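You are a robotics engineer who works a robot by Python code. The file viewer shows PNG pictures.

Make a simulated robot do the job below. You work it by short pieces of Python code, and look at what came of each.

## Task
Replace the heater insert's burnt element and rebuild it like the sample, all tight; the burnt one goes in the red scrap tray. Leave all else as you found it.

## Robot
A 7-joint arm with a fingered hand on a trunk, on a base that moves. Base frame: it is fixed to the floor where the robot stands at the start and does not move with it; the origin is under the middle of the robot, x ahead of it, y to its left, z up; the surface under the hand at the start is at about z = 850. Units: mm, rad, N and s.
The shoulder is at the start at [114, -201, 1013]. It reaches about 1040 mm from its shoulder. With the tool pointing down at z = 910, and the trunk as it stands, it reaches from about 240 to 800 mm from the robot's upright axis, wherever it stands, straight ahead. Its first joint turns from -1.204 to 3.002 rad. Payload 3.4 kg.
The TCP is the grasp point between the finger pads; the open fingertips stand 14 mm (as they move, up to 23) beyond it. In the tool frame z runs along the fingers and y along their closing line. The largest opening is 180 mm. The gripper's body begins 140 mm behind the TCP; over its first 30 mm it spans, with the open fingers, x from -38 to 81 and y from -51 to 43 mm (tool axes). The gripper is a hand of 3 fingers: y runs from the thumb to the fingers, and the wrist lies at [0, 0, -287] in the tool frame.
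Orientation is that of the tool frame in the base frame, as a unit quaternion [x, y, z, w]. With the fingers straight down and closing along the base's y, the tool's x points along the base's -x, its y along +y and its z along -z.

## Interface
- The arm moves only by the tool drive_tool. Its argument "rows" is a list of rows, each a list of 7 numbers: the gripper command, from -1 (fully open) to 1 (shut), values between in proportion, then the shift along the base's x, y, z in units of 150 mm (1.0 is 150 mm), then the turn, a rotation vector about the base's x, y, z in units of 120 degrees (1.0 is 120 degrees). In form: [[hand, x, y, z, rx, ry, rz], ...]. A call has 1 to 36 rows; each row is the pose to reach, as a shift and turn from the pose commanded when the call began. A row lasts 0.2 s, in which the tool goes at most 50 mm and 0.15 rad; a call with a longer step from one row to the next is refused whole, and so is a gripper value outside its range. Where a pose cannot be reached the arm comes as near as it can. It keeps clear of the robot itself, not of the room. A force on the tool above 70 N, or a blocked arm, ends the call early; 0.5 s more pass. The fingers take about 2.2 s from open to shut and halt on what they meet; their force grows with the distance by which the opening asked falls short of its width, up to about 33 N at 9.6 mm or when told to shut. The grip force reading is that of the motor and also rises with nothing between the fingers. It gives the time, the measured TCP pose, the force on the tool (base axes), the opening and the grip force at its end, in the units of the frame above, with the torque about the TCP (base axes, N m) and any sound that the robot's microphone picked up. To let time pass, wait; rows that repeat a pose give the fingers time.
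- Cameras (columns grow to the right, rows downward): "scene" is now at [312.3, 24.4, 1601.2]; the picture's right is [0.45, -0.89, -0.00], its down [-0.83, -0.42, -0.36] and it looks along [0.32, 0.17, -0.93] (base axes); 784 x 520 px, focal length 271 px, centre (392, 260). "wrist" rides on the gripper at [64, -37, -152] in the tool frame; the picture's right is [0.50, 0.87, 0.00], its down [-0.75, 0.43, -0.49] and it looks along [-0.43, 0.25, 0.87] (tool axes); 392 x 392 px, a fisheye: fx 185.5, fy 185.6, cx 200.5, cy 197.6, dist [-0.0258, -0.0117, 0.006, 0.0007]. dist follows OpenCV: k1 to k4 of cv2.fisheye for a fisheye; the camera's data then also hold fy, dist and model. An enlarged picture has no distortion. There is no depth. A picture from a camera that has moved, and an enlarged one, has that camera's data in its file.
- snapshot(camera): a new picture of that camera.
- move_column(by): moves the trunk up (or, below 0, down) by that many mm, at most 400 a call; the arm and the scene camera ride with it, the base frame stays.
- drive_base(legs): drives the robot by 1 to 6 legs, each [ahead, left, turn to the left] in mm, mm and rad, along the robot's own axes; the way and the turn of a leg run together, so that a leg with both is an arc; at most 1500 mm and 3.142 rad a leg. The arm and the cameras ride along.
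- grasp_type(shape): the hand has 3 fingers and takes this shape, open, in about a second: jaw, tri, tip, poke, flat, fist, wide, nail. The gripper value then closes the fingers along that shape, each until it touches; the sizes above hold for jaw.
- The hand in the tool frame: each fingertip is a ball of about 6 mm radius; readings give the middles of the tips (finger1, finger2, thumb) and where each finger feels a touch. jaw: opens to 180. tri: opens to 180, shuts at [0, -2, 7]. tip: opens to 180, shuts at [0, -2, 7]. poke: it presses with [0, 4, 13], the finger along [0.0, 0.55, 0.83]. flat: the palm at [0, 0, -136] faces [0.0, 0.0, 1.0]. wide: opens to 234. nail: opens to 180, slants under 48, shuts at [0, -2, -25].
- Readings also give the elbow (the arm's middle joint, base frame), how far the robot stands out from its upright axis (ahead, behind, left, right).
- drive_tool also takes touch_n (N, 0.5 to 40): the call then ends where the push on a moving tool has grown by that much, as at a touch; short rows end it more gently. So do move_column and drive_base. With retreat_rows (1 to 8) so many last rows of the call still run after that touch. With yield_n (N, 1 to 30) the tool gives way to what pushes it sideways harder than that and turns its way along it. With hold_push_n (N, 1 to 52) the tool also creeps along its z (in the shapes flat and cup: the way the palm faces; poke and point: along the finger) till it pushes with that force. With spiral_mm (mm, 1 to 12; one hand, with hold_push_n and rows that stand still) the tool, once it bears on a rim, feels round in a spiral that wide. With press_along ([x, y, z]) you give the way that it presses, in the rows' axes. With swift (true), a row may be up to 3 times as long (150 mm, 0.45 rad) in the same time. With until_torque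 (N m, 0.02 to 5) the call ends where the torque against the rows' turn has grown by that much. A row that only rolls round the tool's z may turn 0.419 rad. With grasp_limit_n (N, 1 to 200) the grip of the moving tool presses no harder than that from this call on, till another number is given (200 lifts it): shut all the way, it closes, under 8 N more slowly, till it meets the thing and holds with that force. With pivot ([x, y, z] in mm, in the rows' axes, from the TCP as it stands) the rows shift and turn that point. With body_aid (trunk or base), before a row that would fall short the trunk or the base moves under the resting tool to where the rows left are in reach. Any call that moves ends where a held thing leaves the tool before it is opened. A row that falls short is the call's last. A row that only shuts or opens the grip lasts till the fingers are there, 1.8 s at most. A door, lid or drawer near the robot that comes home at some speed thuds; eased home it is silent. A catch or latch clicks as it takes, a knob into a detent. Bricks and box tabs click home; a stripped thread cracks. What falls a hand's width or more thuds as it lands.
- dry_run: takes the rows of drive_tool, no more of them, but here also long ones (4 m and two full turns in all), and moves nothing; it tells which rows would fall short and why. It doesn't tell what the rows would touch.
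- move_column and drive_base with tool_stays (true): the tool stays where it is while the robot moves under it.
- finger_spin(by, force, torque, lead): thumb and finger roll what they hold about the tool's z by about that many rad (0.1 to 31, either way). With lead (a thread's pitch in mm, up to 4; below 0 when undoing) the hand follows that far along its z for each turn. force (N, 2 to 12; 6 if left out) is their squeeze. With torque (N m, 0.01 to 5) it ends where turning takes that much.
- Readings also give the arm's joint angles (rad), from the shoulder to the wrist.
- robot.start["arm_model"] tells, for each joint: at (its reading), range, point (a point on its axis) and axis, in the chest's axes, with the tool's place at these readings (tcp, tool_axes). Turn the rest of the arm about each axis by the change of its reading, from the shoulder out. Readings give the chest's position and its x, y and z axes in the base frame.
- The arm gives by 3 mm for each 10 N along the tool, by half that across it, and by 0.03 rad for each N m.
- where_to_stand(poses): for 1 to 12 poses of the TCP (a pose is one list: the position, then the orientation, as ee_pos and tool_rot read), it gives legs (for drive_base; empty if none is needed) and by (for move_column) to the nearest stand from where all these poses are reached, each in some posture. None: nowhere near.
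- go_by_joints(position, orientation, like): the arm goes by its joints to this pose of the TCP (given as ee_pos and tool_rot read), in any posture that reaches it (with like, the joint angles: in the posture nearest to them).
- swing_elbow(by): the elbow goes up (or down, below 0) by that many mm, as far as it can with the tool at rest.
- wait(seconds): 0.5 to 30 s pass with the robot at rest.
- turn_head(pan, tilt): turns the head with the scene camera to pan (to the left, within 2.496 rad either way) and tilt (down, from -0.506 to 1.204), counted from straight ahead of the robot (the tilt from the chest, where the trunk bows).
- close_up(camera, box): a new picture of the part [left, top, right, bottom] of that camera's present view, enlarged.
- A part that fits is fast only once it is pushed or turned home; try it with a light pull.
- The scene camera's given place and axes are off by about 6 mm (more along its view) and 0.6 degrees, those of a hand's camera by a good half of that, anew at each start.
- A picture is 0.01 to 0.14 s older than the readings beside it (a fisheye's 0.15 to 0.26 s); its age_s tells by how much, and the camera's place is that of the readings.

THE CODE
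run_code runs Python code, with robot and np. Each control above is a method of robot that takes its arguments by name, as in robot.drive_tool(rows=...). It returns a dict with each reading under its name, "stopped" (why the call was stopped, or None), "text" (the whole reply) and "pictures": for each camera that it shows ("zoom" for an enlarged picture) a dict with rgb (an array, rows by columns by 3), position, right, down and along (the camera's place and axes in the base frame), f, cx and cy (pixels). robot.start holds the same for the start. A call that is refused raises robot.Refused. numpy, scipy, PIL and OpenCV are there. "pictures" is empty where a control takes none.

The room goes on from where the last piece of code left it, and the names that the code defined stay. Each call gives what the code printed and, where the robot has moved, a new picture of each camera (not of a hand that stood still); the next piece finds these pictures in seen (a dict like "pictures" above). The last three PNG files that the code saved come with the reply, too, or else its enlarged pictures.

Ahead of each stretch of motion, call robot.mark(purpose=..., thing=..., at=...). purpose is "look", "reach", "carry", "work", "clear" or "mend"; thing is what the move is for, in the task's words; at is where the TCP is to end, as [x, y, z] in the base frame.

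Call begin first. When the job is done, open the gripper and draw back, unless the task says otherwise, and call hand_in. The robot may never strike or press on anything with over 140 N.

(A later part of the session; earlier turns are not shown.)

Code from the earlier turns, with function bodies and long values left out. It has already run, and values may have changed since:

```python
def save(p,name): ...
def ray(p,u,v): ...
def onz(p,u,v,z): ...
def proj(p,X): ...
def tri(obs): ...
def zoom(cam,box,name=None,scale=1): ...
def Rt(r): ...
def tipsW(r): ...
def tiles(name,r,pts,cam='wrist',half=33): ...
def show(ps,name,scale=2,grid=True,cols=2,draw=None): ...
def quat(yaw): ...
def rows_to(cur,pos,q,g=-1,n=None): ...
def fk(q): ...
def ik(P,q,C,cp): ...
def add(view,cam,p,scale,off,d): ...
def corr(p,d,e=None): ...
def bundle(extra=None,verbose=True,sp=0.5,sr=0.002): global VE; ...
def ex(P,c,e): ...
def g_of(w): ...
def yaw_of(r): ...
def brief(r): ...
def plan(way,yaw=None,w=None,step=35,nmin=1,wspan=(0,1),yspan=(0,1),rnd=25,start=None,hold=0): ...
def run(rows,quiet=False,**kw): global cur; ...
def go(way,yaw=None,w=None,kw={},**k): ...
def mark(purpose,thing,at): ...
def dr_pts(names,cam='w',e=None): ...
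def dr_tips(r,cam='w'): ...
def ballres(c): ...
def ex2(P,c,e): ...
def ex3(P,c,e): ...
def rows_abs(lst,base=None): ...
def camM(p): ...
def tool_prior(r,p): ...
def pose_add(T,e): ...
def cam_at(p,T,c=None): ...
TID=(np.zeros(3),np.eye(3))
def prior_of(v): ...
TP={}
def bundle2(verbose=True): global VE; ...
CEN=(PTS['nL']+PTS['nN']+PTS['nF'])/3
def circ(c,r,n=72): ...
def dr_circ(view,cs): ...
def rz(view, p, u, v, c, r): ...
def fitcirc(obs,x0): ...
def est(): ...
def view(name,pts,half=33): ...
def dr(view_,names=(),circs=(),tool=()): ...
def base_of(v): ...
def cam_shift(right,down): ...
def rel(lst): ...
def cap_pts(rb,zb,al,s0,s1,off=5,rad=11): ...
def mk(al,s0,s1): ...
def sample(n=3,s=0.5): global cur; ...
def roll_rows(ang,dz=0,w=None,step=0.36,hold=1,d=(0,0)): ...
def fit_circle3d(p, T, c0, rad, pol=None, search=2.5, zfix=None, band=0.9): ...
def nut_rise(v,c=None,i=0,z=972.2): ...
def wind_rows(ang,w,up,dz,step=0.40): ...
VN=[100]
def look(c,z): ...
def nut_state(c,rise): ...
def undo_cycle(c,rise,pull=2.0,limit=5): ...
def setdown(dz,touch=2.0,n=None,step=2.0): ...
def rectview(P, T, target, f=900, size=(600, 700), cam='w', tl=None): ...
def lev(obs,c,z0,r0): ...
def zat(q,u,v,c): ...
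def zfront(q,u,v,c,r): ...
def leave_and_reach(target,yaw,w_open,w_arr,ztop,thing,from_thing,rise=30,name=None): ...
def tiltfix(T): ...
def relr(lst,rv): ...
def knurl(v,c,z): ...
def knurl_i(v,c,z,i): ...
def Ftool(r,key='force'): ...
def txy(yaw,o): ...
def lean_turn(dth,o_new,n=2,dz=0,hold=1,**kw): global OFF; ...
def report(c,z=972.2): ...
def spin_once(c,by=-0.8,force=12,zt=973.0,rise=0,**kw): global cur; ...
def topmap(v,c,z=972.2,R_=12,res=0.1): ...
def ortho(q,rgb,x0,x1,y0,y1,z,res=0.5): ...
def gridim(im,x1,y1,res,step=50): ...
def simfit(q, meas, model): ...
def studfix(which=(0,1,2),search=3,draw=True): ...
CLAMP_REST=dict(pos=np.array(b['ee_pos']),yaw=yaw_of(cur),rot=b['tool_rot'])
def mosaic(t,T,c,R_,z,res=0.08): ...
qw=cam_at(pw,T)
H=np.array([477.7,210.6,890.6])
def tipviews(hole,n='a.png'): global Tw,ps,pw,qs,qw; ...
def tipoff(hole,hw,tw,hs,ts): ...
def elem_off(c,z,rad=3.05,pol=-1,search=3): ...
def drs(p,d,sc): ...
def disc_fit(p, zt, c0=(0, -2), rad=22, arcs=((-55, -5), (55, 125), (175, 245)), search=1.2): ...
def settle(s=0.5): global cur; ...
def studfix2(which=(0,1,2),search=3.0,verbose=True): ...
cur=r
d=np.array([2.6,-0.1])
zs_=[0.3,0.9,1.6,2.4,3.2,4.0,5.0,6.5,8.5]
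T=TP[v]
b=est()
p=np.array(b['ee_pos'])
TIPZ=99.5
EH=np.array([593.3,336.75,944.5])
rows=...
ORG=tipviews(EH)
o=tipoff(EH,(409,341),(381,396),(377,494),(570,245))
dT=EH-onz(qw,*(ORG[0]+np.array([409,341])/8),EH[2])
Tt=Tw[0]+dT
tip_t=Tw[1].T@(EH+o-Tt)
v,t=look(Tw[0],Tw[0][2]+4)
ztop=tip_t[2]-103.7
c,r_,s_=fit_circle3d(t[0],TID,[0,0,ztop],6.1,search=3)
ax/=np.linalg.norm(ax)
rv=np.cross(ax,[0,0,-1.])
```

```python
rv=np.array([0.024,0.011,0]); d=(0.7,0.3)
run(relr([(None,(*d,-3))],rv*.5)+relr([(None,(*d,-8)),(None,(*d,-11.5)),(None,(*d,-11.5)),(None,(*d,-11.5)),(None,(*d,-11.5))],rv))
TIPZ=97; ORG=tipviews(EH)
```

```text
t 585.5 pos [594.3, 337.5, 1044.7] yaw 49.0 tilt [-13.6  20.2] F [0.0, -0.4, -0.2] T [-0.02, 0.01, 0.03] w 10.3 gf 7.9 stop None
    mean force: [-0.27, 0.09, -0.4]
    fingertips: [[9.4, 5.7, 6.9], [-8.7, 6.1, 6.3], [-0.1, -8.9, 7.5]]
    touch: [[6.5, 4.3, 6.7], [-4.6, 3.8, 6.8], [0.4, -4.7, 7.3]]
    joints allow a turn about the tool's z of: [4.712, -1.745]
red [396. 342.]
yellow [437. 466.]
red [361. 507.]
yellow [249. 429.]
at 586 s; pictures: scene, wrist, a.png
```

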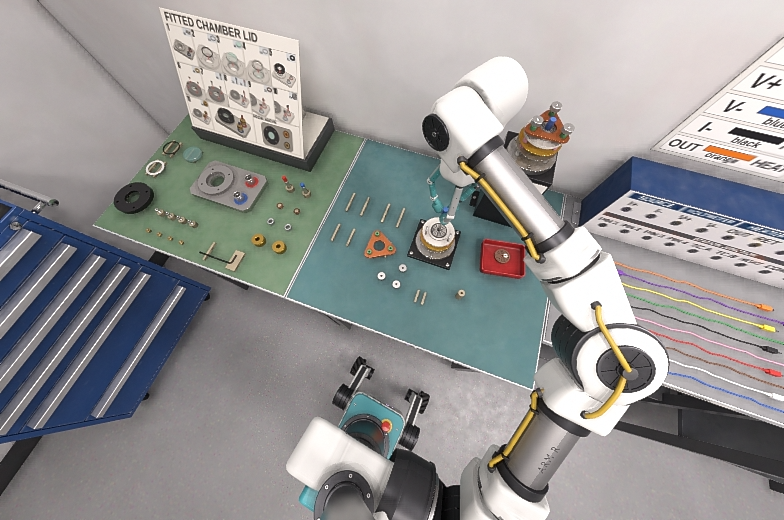

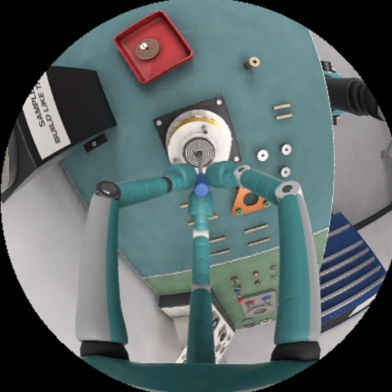

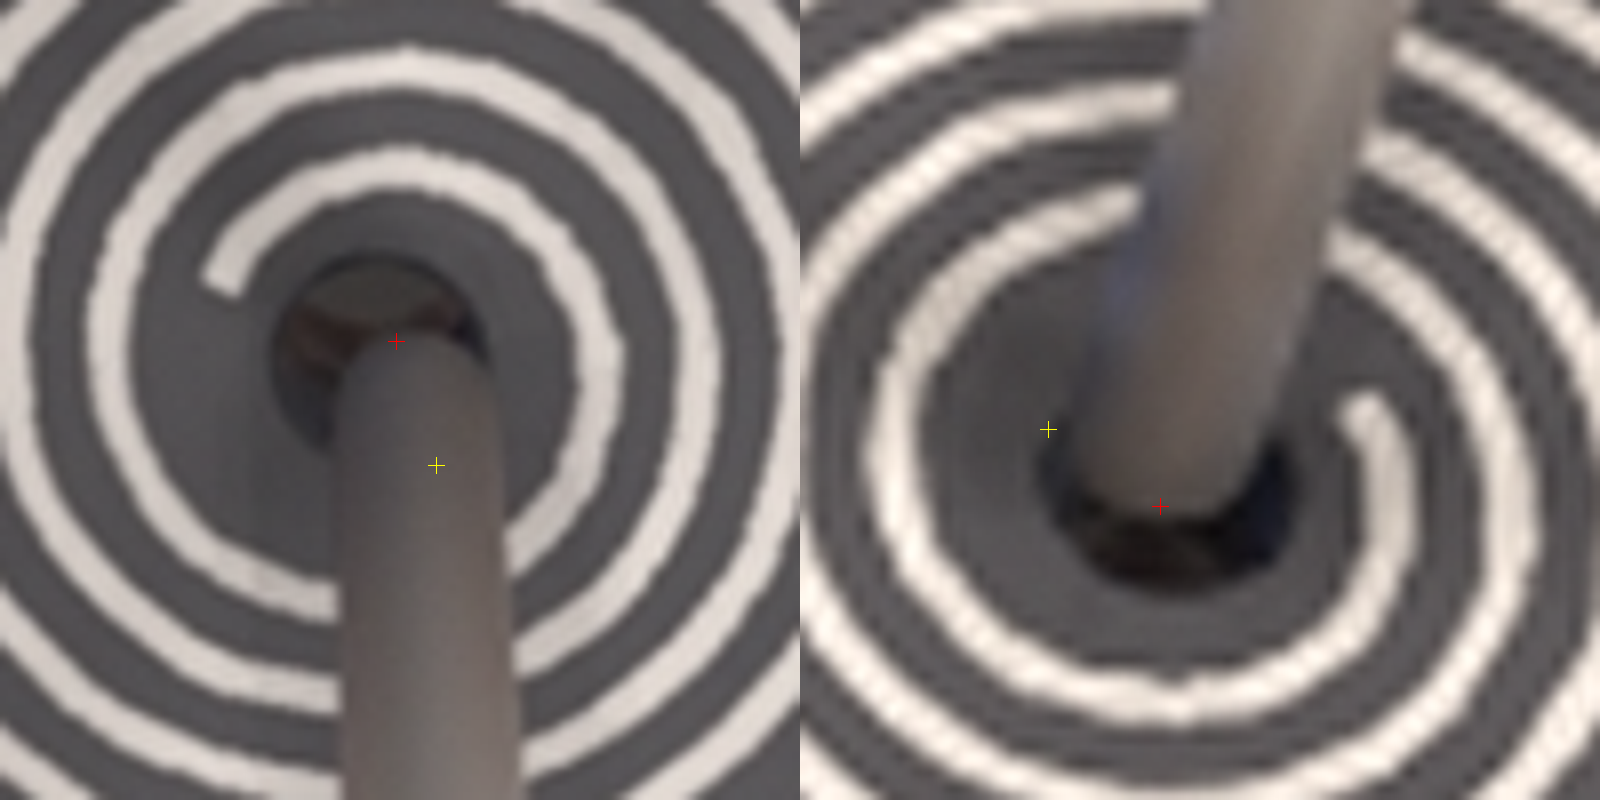

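```python
o=tipoff(EH,(379,358),(415,409),(367,484),(367,436))
d=-o[:2]
run(rel([(None,(*d,-z)) for z in (0,1,2.5,4,6,8,11,14,18,22,26,30,34,38,42)]),touch_n=2.5)
v,t=look(EH,960); show(t,'a.png',scale=1.5)
```

```text
tip - hole [-1.    0.36  4.34] [0.1 0.1]
t 587.3 pos [596.2, 336.8, 1041.4] yaw 49.0 tilt [-13.6  20.2] F [0.2, -0.5, 1.1] T [0.0, 0.02, 0.04] w 9.5 gf 7.7 stop stopped in row 6: the force on the tool changed by as much as was asked; the commanded pose now lies on the row's line, as far along as the tool got
    fingertips: [[9.3, 6.3, 7.0], [-8.0, 4.9, 6.1], [-0.3, -9.9, 7.1]]
    touch: [[5.2, 3.9, 7.2], [-5.1, 3.9, 5.8], [0.4, -6.5, 6.9]]
    joints allow a turn about the tool's z of: [4.712, -1.745]
    stopped in row 6: the force on the tool changed by as much as was asked; the commanded pose now lies on the row's line, as far along as the tool got
at 587 s; pictures: scene, wrist, a.png
```

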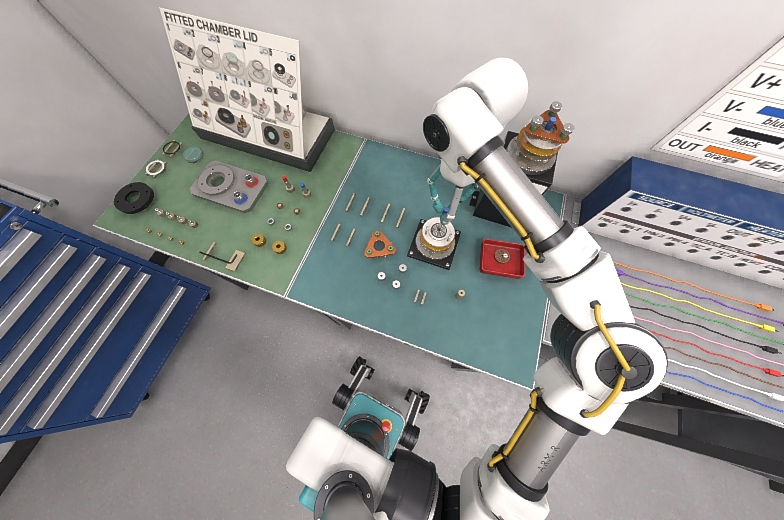

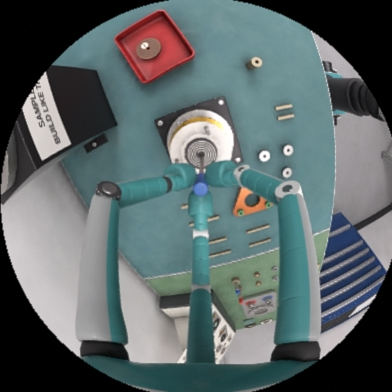

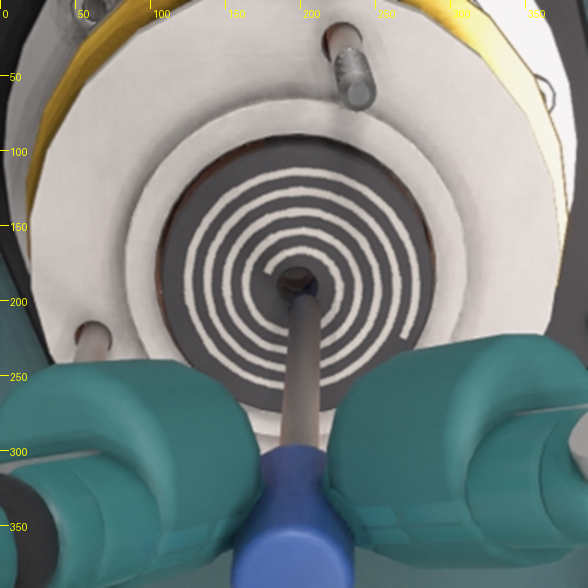

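```python
settle(); print(cur['ee_pos'],cur['mean force']); ORG=tipviews(EH)
```

```text
[596.2, 336.3, 1041.5] [0.22, 0.05, 0.69]
red [392. 343.]
yellow [380. 431.]
red [367. 507.]
yellow [285. 442.]
at 588 s; pictures: scene, wrist, a.png
```

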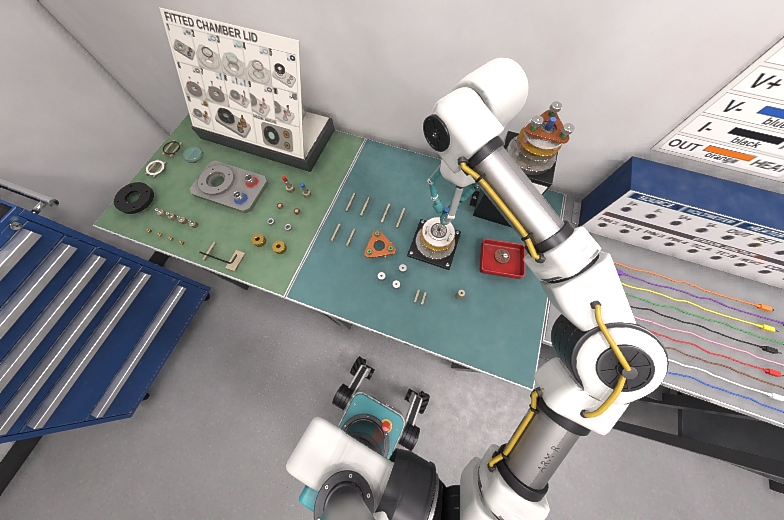

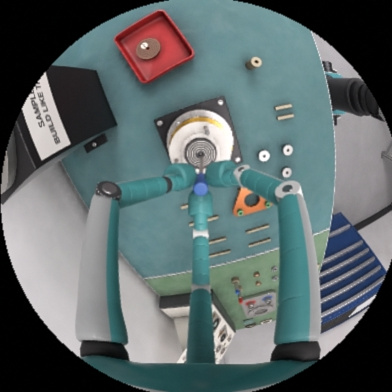

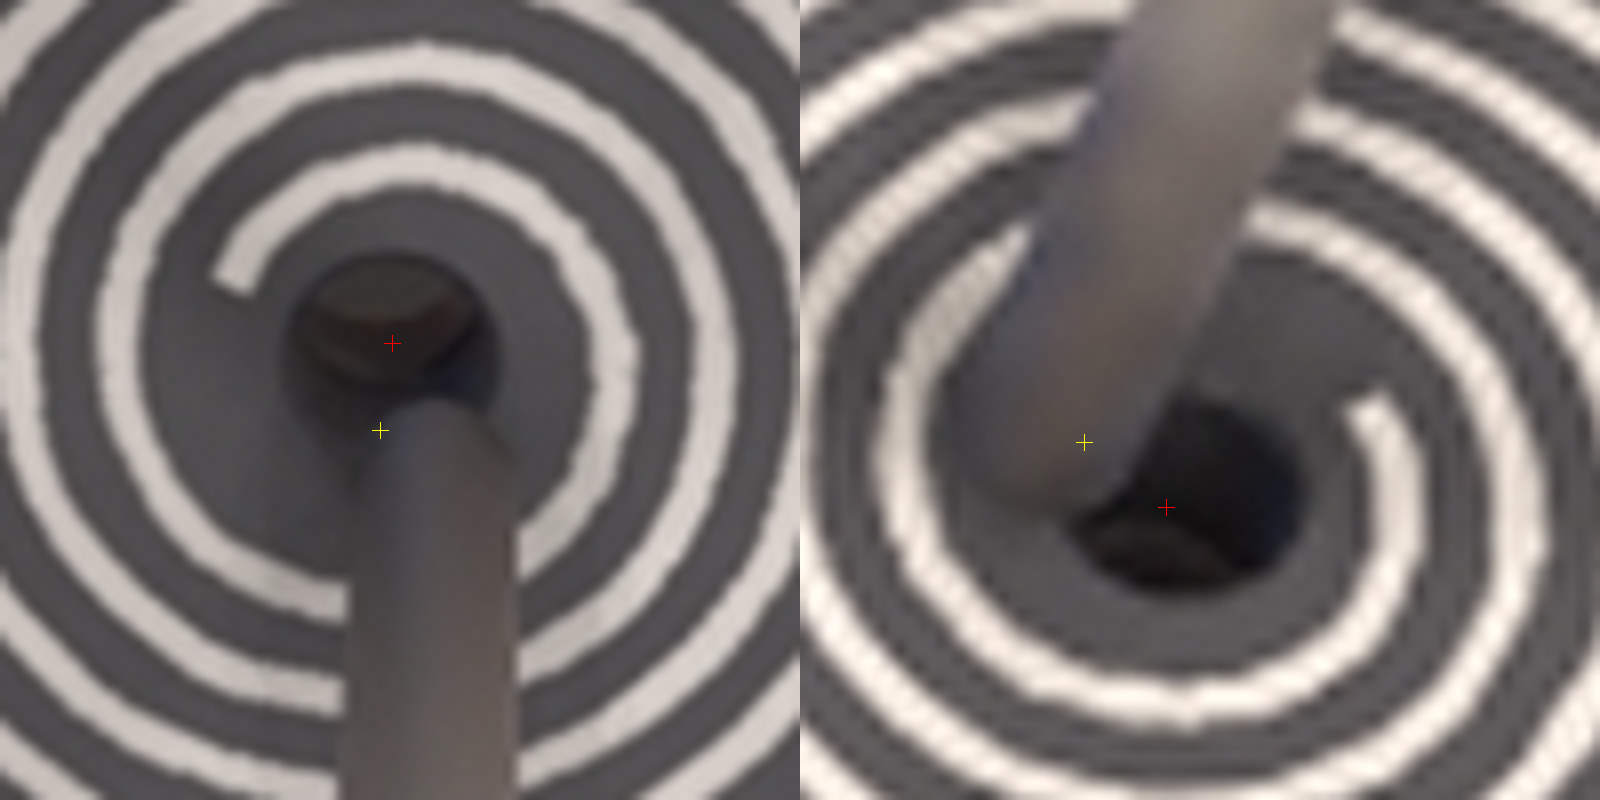

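```python
mark('mend','blue probe',[*CEN[:2],1043])
o=tipoff(EH,(391,358),(431,478),(379,494),(253,437))
d=-o[:2]
run(rel([(None,(0,0,1.8)),(None,(*(d*.5),2.0)),(None,(*d,2.0)),(None,(*d,2.0)),(None,(*d,2.0)),(None,(*d,2.0))]))
ORG=tipviews(EH)
```

```text
tip - hole [-0.53  3.54  1.08] [0. 0.]
t 589.0 pos [596.4, 333.8, 1042.8] yaw 49.0 tilt [-13.6  20.2] F [0.3, 0.2, -0.1] T [-0.04, -0.02, -0.02] w 9.5 gf 8.5 stop None
    mean force: [-0.07, 0.16, -0.17]
    fingertips: [[9.3, 6.3, 7.0], [-8.0, 4.9, 6.1], [-0.3, -9.9, 7.1]]
    touch: [[6.0, 4.0, 6.9], [-4.8, 4.0, 7.2], [-0.9, -6.3, 6.6]]
    joints allow a turn about the tool's z of: [4.712, -1.745]
red [395. 335.]
yellow [336. 334.]
red [360. 505.]
yellow [429. 439.]
at 589 s; pictures: scene, wrist, a.png
```

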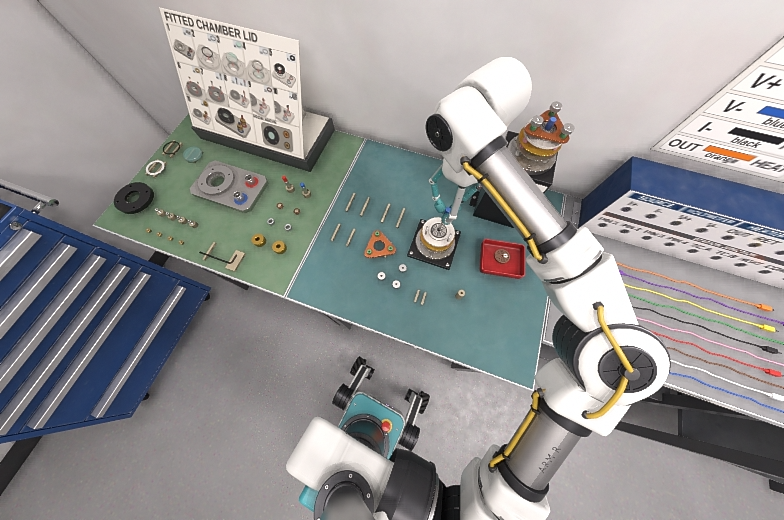

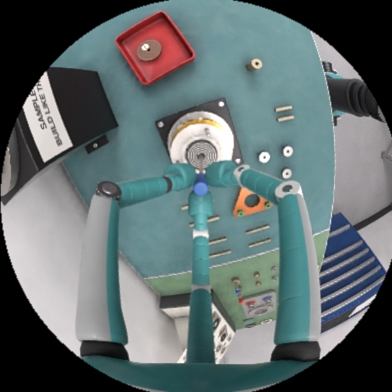

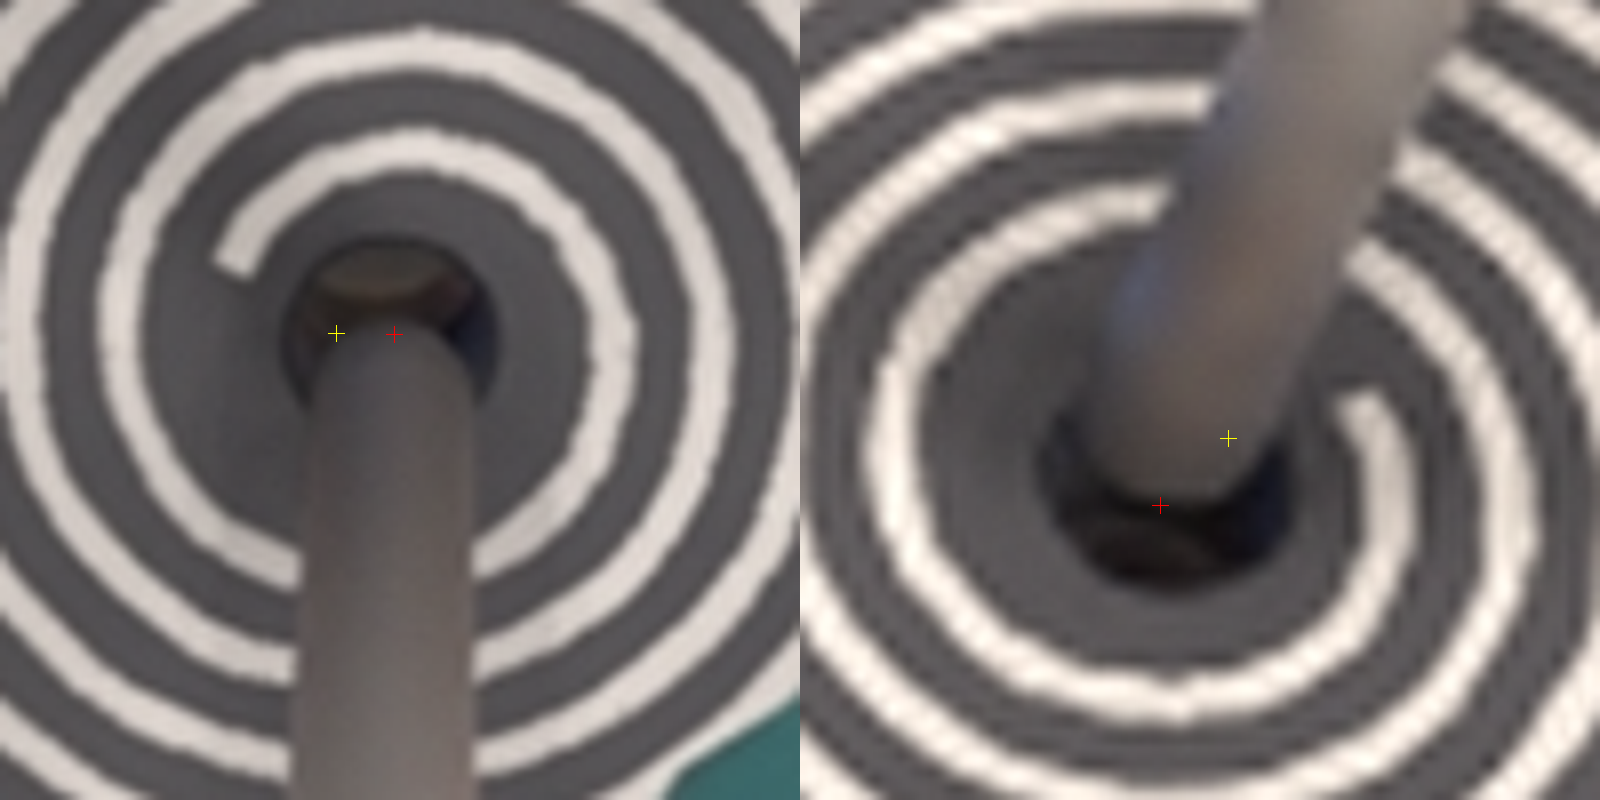

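```python
mark('carry','blue probe',[*CEN[:2],965])
o=tipoff(EH,(388,340),(392,396),(366,482),(382,418))
d=-o[:2]
run(rel([(None,(*d,-z)) for z in (0.5,1.5,3,4.5,6,7.5,8.5,8.5)]),touch_n=2.5)
S=studfix2(); ORG=tipviews(EH)
```

```text
tip - hole [-0.02  0.31  3.78] [0.2 0.2]
t 590.8 pos [596.7, 332.9, 1034.4] yaw 49.0 tilt [-13.6  20.2] F [0.3, -0.9, -0.4] T [0.02, 0.01, 0.03] w 9.3 gf 8.0 stop None
    fingertips: [[8.7, 5.7, 7.0], [-8.9, 4.8, 6.4], [-0.3, -9.9, 7.1]]
    touch: [[6.2, 4.5, 6.6], [-4.7, 4.2, 7.5], [0.0, -5.0, 6.8]]
    joints allow a turn about the tool's z of: [4.712, -1.745]
  tool at [ 596.13  332.29 1034.  ] rel CEN [ 2.78 -4.45] dyaw 0.08 score 12 prior [ 596.5  333.1 1034.8]
red [392. 330.]
yellow [319. 223.]
red [362. 503.]
yellow [403. 588.]
at 591 s; pictures: scene, wrist, a.png
```

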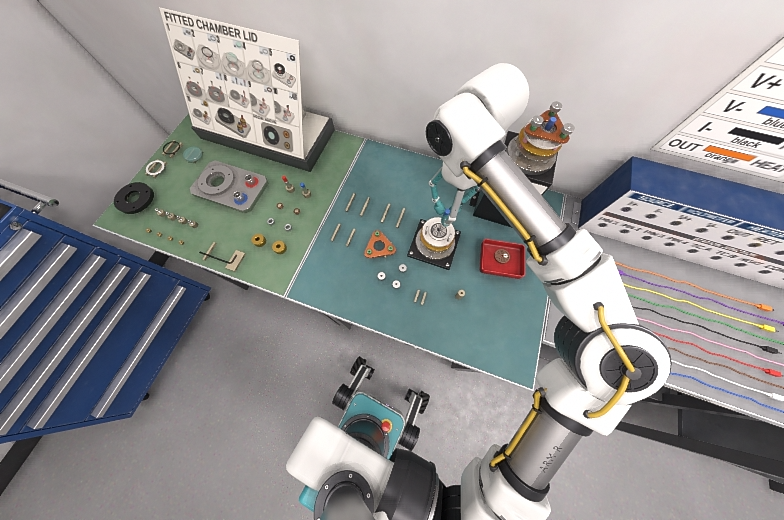

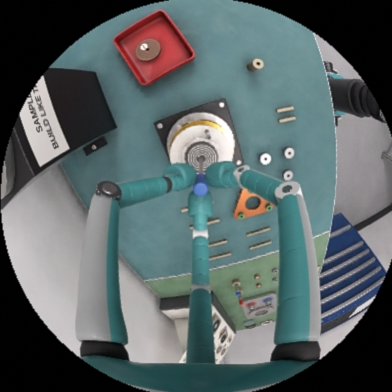

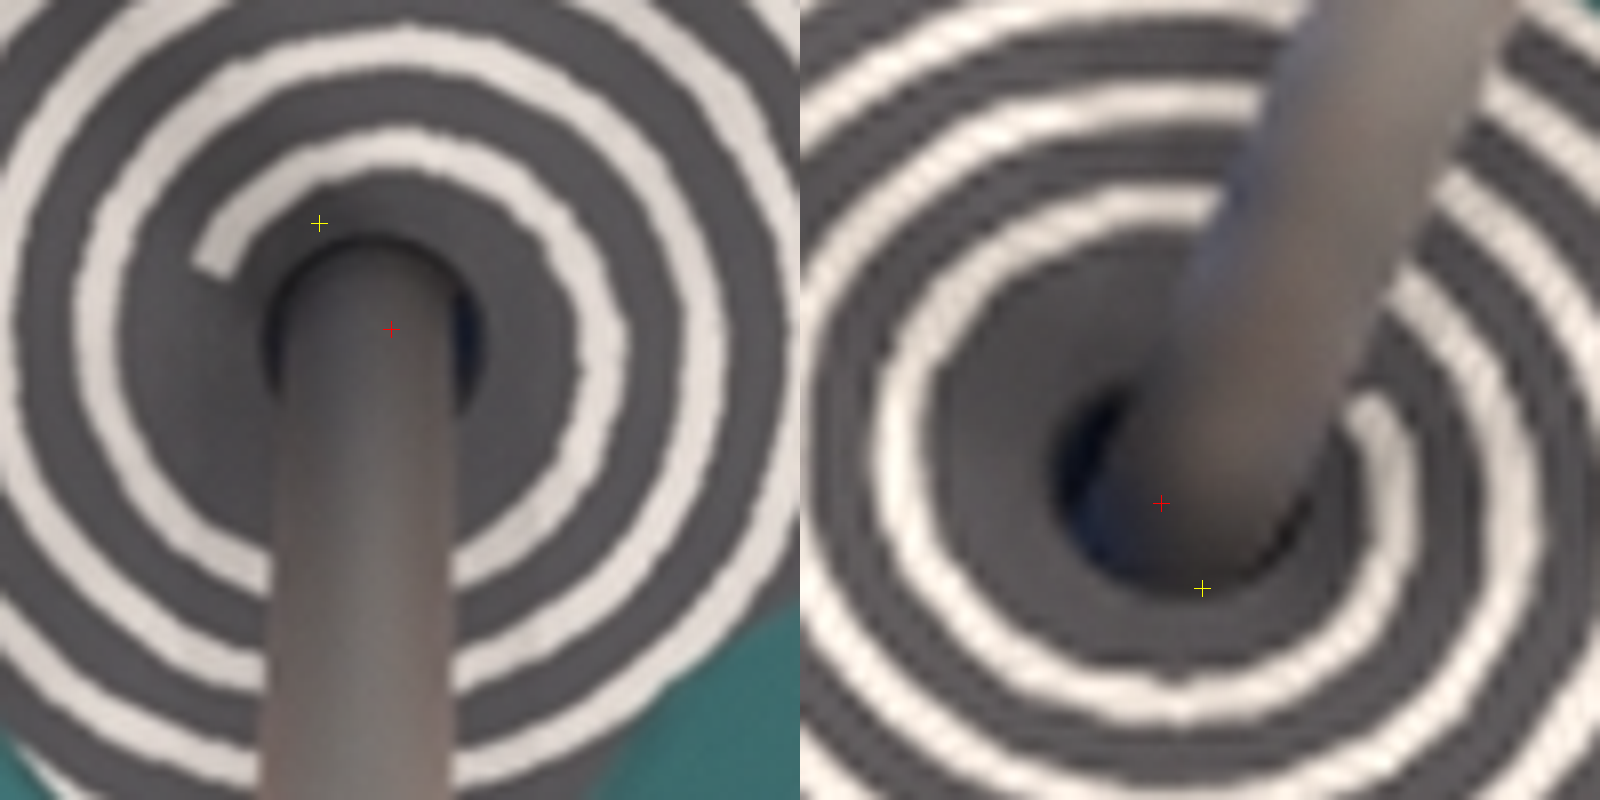

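```python
d=np.array([-2.2,3.7]); rv=np.array([-0.034,-0.020,0])
rows=relr([(None,(*(d*.5),0))],rv*.5)+relr([(None,(*d,0))],rv)+relr([(None,(*d,-z)) for z in (0.5,2,4,7,10,14,18,22,26,30,34,38,42)],rv)
run(rows,touch_n=3)
S=studfix2(which=(0,1)); v,t=look(EH,965); show(t,'a.png',scale=1.5)
```

```text
t 594.1 pos [594.9, 335.9, 1006.7] yaw 49.1 tilt [ 12.9 -13.9] F [0.1, -0.4, -1.6] T [0.01, -0.03, 0.0] w 9.2 gf 8.3 stop stopped in row 14: the force on the tool changed by as much as was asked; the commanded pose now lies on the row's line, as far along as the tool got
    fingertips: [[8.7, 5.7, 7.0], [-8.9, 4.8, 6.4], [-0.3, -9.9, 7.1]]
    touch: [[5.9, 3.9, 6.9], [-5.2, 4.0, 7.3], [-0.2, -5.7, 6.6]]
    joints allow a turn about the tool's z of: [4.538, -1.745]
    stopped in row 14: the force on the tool changed by as much as was asked; the commanded pose now lies on the row's line, as far along as the tool got
  tool at [ 594.35  336.57 1006.22] rel CEN [ 0.99 -0.17] dyaw 0.06 score 55 prior [ 594.6  336.7 1006.9]
at 594 s; pictures: scene, wrist, a.png
```

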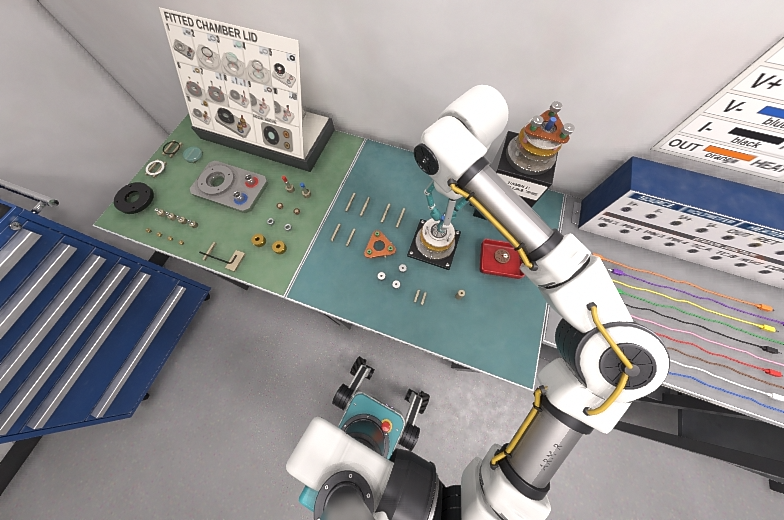

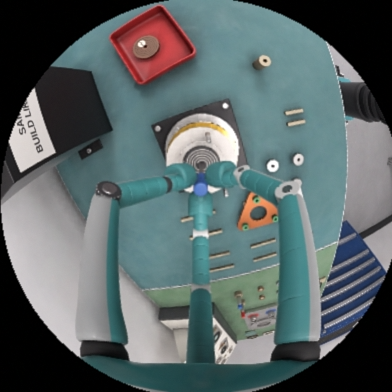

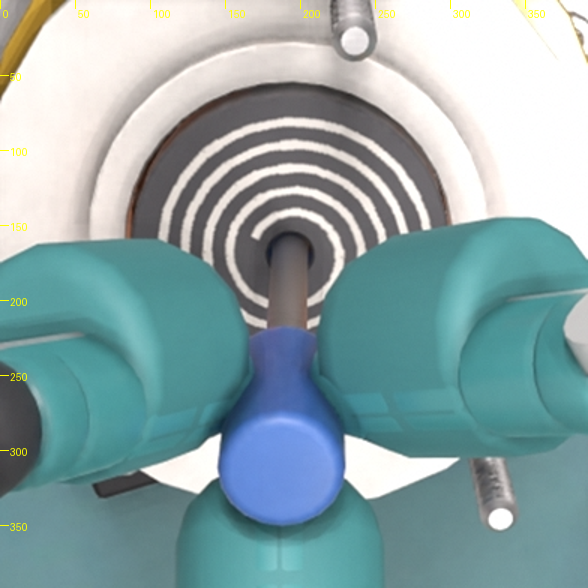

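```python
mark('work','blue probe',[*CEN[:2],962])
run(rel([(None,(-0.3,0,-z)) for z in (1.5,4,7,10,13,16,19,22,22)]),touch_n=14)
v,t=look(EH,965); show(t,'a.png',scale=1.5)
c,r_,s_=fit_circle3d(t[0],TID,[0,0,-6],6.1,search=4); print('head top in tool',c,r_,s_)
```

```text
t 596.1 pos [593.9, 334.9, 988.8] yaw 49.0 tilt [ 13.9 -11.2] F [-0.4, 0.5, 5.5] T [0.01, 0.02, -0.02] w 11.2 gf 8.3 stop None
    fingertips: [[8.9, 6.3, 6.5], [-9.7, 4.9, 6.4], [0.1, -9.6, 5.6]]
    touch: [[6.6, 3.5, 6.7], [-4.7, 3.9, 6.0], [-0.5, -6.1, 6.1]]
    joints allow a turn about the tool's z of: [4.538, -1.92]
head top in tool [ 0.38  0.18 -6.  ] 6.372218862483052 52.25835970758297
at 596 s; pictures: scene, wrist, a.png
```

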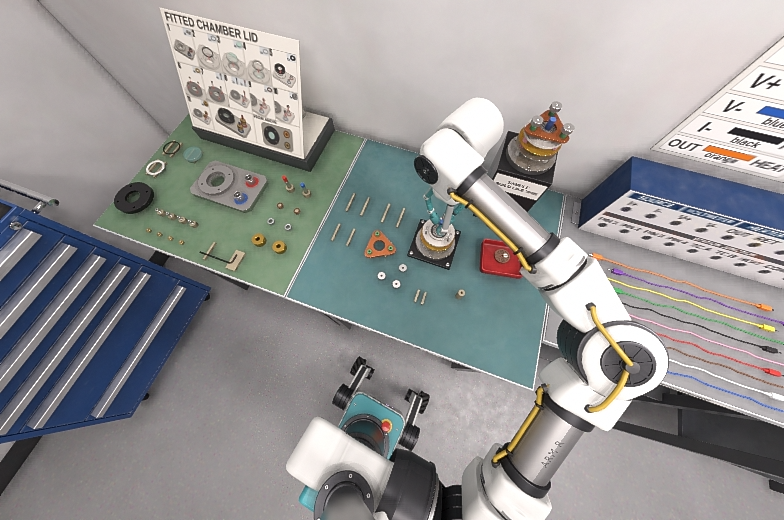

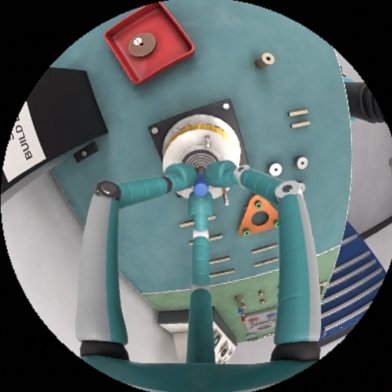

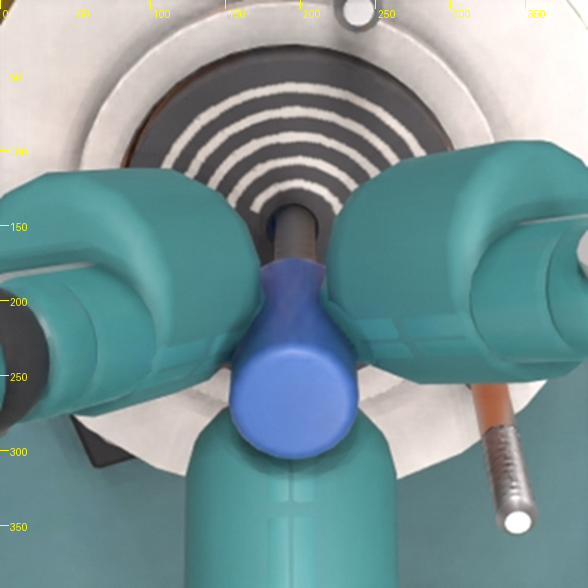

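```python
run(rel([(None,(0,0.3,-z)) for z in (2,5,8,11,14,17,20,22,24,25.5,27,28.5,30,31.5,33)]),touch_n=7)
settle(); print(cur['ee_pos'],cur['mean force'],cur.get('touch'),cur['fingertips'])
S=studfix2(); v,t=look(EH,958); TP[v]=(S['pos'],TP[v][1])
c,r_,s_=fit_circle3d(t[0],TP[v],[*CEN[:2],969.2],6.2,search=3); print('head top',c,r_,s_)
show(t,'a.png',scale=2,draw=dr(v,[],[(np.array([*CEN[:2],969.2]),6.2),(np.array([*CEN[:2],944.5]),6.2)]))
```

```text
t 600.0 pos [593.6, 336.1, 960.2] yaw 49.0 tilt [ 13.9 -11.2] F [0.6, 0.9, 4.4] T [-0.03, 0.02, -0.03] w 11.5 gf 8.1 stop stopped in row 15: the force on the tool changed by as much as was asked; the commanded pose now lies on the row's line, as far along as the tool got
    fingertips: [[8.9, 6.3, 6.5], [-9.7, 4.9, 6.4], [0.1, -9.6, 5.6]]
    touch: [[6.4, 3.9, 6.6], [-4.9, 4.7, 5.8], [-0.7, -6.3, 5.9]]
    joints allow a turn about the tool's z of: [4.538, -1.92]
    heard: snap
    stopped in row 15: the force on the tool changed by as much as was asked; the commanded pose now lies on the row's line, as far along as the tool got
[593.6, 336.2, 960.3] [-0.05, 0.55, 4.24] [[5.7, 2.7, 6.2], [-4.6, 4.2, 6.4], [0.5, -6.1, 5.8]] [[8.9, 6.3, 6.5], [-9.7, 4.9, 6.4], [0.1, -9.6, 5.6]]
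  tool at [593.68 337.2  959.76] rel CEN [0.33 0.46] dyaw 0.17 score 83 prior [593.5 336.9 960.4]
head top [593.   335.79 969.2 ] 6.235861577108794 48.9456919754758
at 601 s; pictures: scene, wrist, a.png
```

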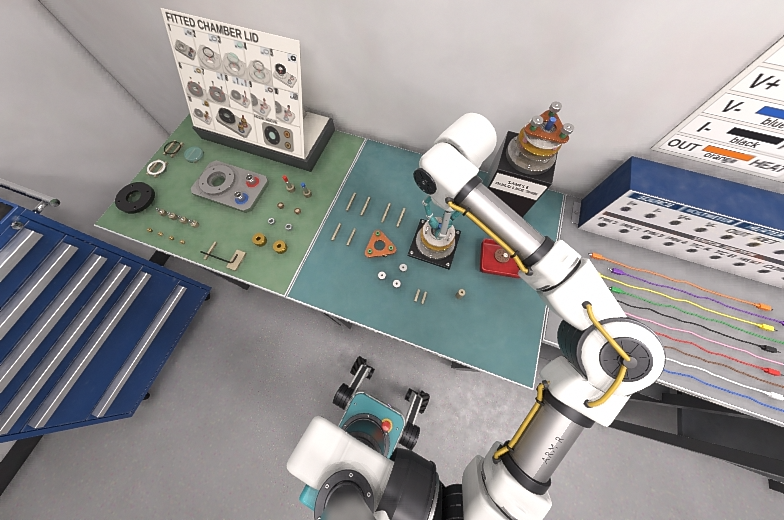

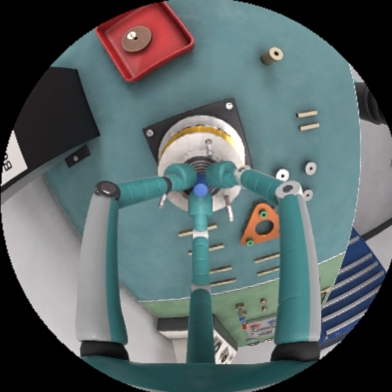

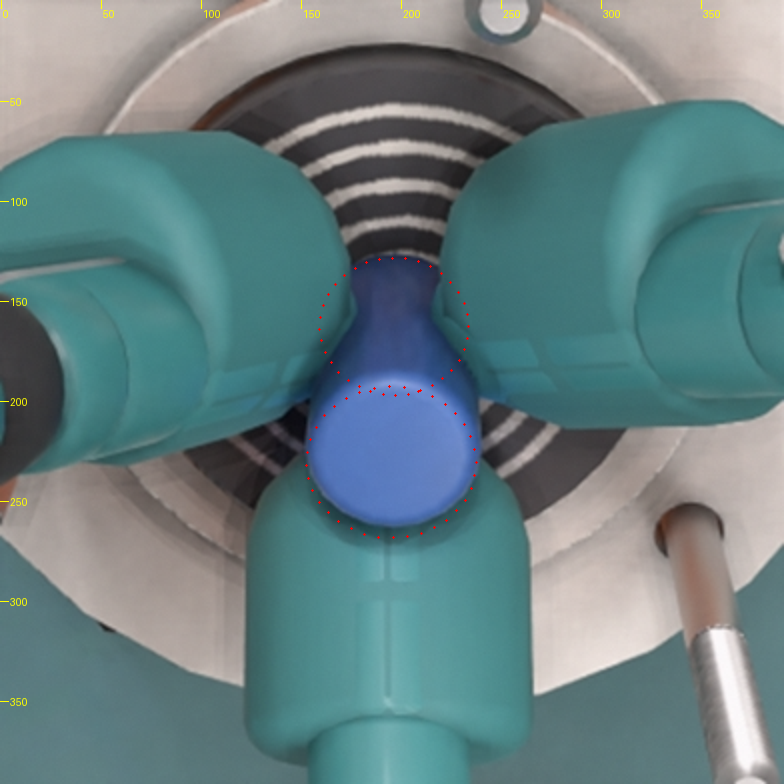

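```python
run(rel([(None,(0,0,1.2)),(None,(0,0,2.3)),(None,(0,0,2.3)),(None,(0,0,2.3))]))
if cur['mean force'][2]<-1 and 'heard' not in cur['text']:
    b=est(); p=np.array(b['ee_pos'])
    mark('clear','blue probe',p+[0,0,50]); run(rel([(26,(0,0,-0.8))]),quiet=True)
    cp=CLAMP_REST['pos']; mark('reach','orange clamp plate',cp)
    rows=plan([[*p[:2],1012],[*cp[:2],1005],[*cp[:2],888]],CLAMP_REST['yaw'],77,rnd=30,wspan=(.25,.75),yspan=(.2,.85),start=b,hold=3); print(len(rows)); run(rows)
    VN[0]+=1; v='w%d'%VN[0]; V_c1=v
    AZ=np.radians(np.array([127.4,247.4,7.4])+29.2)
    SPC=[np.array([cp[0]+36*np.cos(a),cp[1]+36*np.sin(a),873.0]) for a in AZ]
    t=view(v,SPC+[np.array([*cp[:2],864])]); show(t,'a.png',scale=1.2,cols=4,draw=dr(v,SPC,[(np.array([*cp[:2],864]),17.5)]))
```

```text
t 601.4 pos [593.2, 336.2, 960.7] yaw 49.1 tilt [ 12.9 -13.9] F [1.2, 0.6, 1.1] T [-0.01, -0.02, -0.02] w 11.5 gf 7.8 stop None
    mean force: [1.07, 0.39, -0.04]
    fingertips: [[8.9, 6.3, 6.5], [-9.6, 4.8, 6.9], [-0.2, -9.6, 7.4]]
    touch: [[5.8, 4.2, 6.1], [-5.3, 4.0, 7.9], [0.4, -5.5, 7.6]]
    joints allow a turn about the tool's z of: [4.538, -1.92]
at 601 s; pictures: scene, wrist
```

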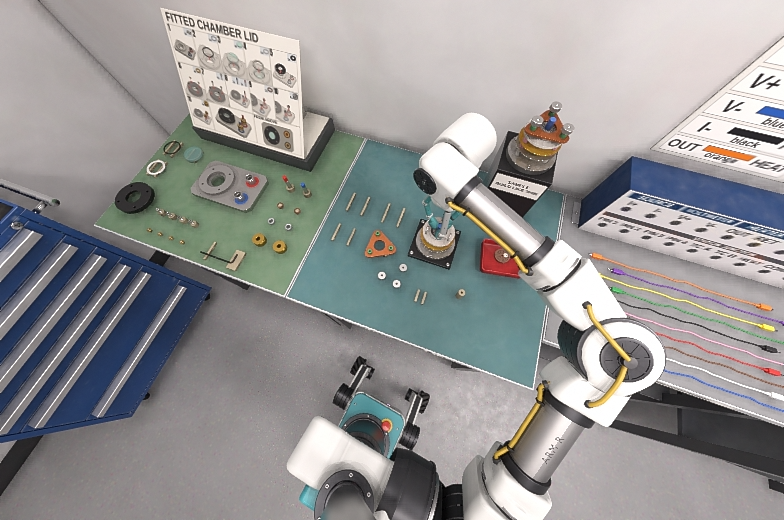

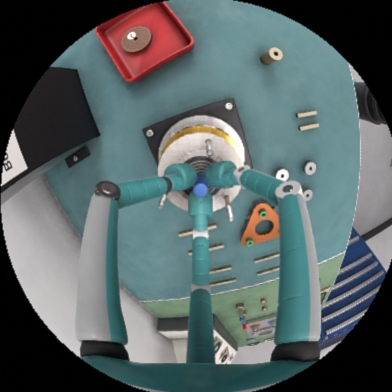

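```python
run(rel([(None,(0,0,1.4)),(None,(0,0,1.4)),(None,(0,0,1.4)),(None,(0,0,1.4))]))
if cur['mean force'][2]<-1 and 'heard' not in cur['text']:
    b=est(); p=np.array(b['ee_pos'])
    mark('clear','blue probe',p+[0,0,50]); run(rel([(26,(0,0,-0.8))]),quiet=True)
    cp=CLAMP_REST['pos']; mark('reach','orange clamp plate',cp)
    rows=plan([[*p[:2],1012],[*cp[:2],1005],[*cp[:2],888]],CLAMP_REST['yaw'],77,rnd=30,wspan=(.25,.75),yspan=(.2,.85),start=b,hold=3); print(len(rows)); run(rows)
    VN[0]+=1; v='w%d'%VN[0]; V_c1=v
    AZ=np.radians(np.array([127.4,247.4,7.4])+29.2)
    SPC=[np.array([cp[0]+36*np.cos(a),cp[1]+36*np.sin(a),873.0]) for a in AZ]
    t=view(v,SPC+[np.array([*cp[:2],864])]); show(t,'a.png',scale=1.2,cols=4,draw=dr(v,SPC,[(np.array([*cp[:2],864]),17.5)]))
```

```text
t 602.3 pos [594.5, 336.6, 961.4] yaw 49.1 tilt [ 12.9 -13.9] F [0.5, 0.1, -3.2] T [0.04, -0.01, -0.03] w 11.4 gf 7.5 stop None
    mean force: [0.77, 0.67, -1.91]
    fingertips: [[8.9, 6.3, 6.5], [-9.6, 4.8, 6.9], [-0.2, -9.6, 7.4]]
    touch: [[5.9, 3.8, 5.8], [-4.8, 3.3, 6.4], [-0.3, -5.6, 7.0]]
    joints allow a turn about the tool's z of: [4.538, -1.92]
16
t 606.8 pos [507.0, 480.1, 889.0] yaw 66.8 tilt [-1.1  1.7] F [-0.6, 0.2, 0.3] T [0.0, -0.01, 0.04] w 76.5 gf 0.0 stop None
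    mean force: [0.19, -0.12, 0.05]
    fingertips: [[39.2, 21.6, 7.2], [-38.8, 21.6, 7.8], [-0.3, -45.3, 7.9]]
    joints allow a turn about the tool's z of: [4.712, -1.745]
at 607 s; pictures: scene, wrist, a.png
```

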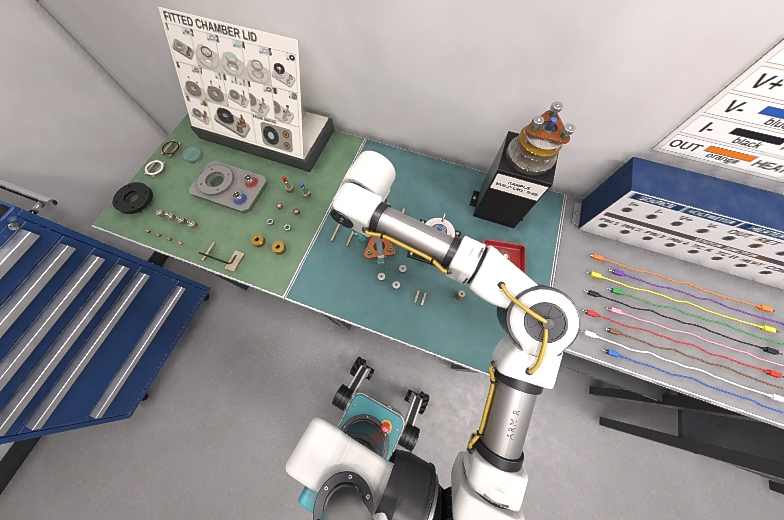

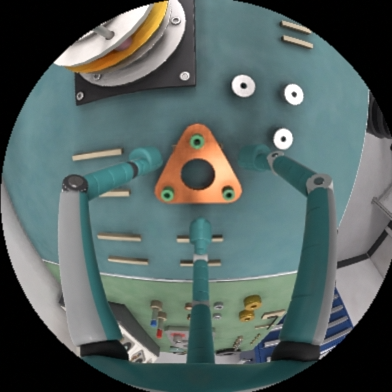

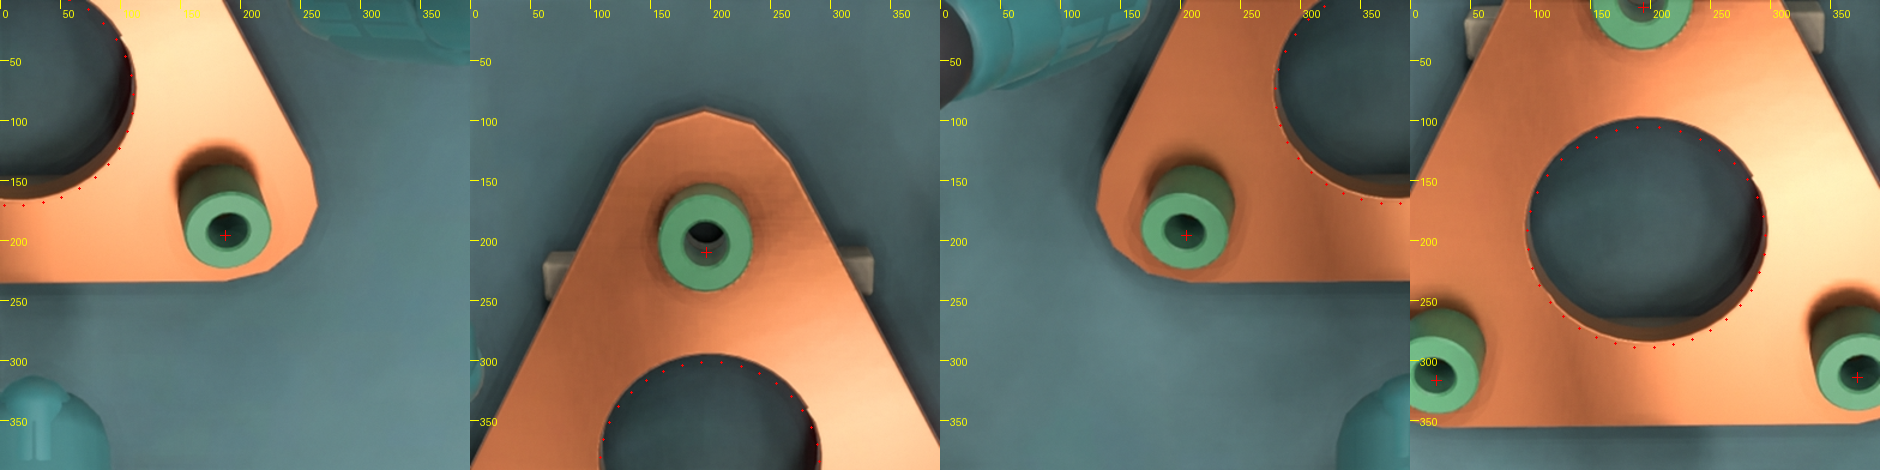

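```python
T=TP[V_c1]; c,r_,s_=fit_circle3d(t[3],T,[*cp[:2],864],17.7,search=2.5); print(c,r_,s_,T[0])
sp=[fit_circle3d(t[i],T,SPC[i],3.25,pol=-1,search=2.5) for i in range(3)]
for s in sp: d=s[0]-c; print(s[0].round(2),round(s[1],2),'r %.2f az %.2f'%(np.hypot(*d[:2]),np.degrees(np.arctan2(d[1],d[0]))%360))
d=c[:2]-T[0][:2]; dz=867.9-T[0][2]
run(rel([(77,(*(d*.5),dz*.3)),(77,(*d,dz*.65)),(77,(*d,dz*.88)),(76,(*d,dz)),(76,(*d,dz)),(76,(*d,dz))]),quiet=True)
print(cur['ee_pos'],cur['mean force'],cur.get('touch'))
v,t=look(c,864); T=TP[v]; c2,r_,s_=fit_circle3d(t[0],T,[*c[:2],T[0][2]-3.7],17.7,search=2.5); print(c2,r_,s_,T[0],'off',c2-T[0])
show(t,'a.png',scale=1.5,draw=dr(v,[],[(c2,17.7)]))
```

```text
[509.88 479.24 864.  ] 17.659490740740747 60.0 [507.21 480.27 889.29]
[476.49 493.94 873.  ] 3.07 r 36.49 az 156.24
[513.97 443.56 873.  ] 3.21 r 35.92 az 276.53
[538.86 501.23 873.  ] 3.13 r 36.38 az 37.20
[511.0, 479.7, 867.5] [0.34, -0.11, 0.23] None
[510.05 480.04 863.15] 17.824311454668866 59.62723855738704 [510.94 479.53 866.85] off [-0.9  0.5 -3.7]
at 608 s; pictures: scene, wrist, a.png
```

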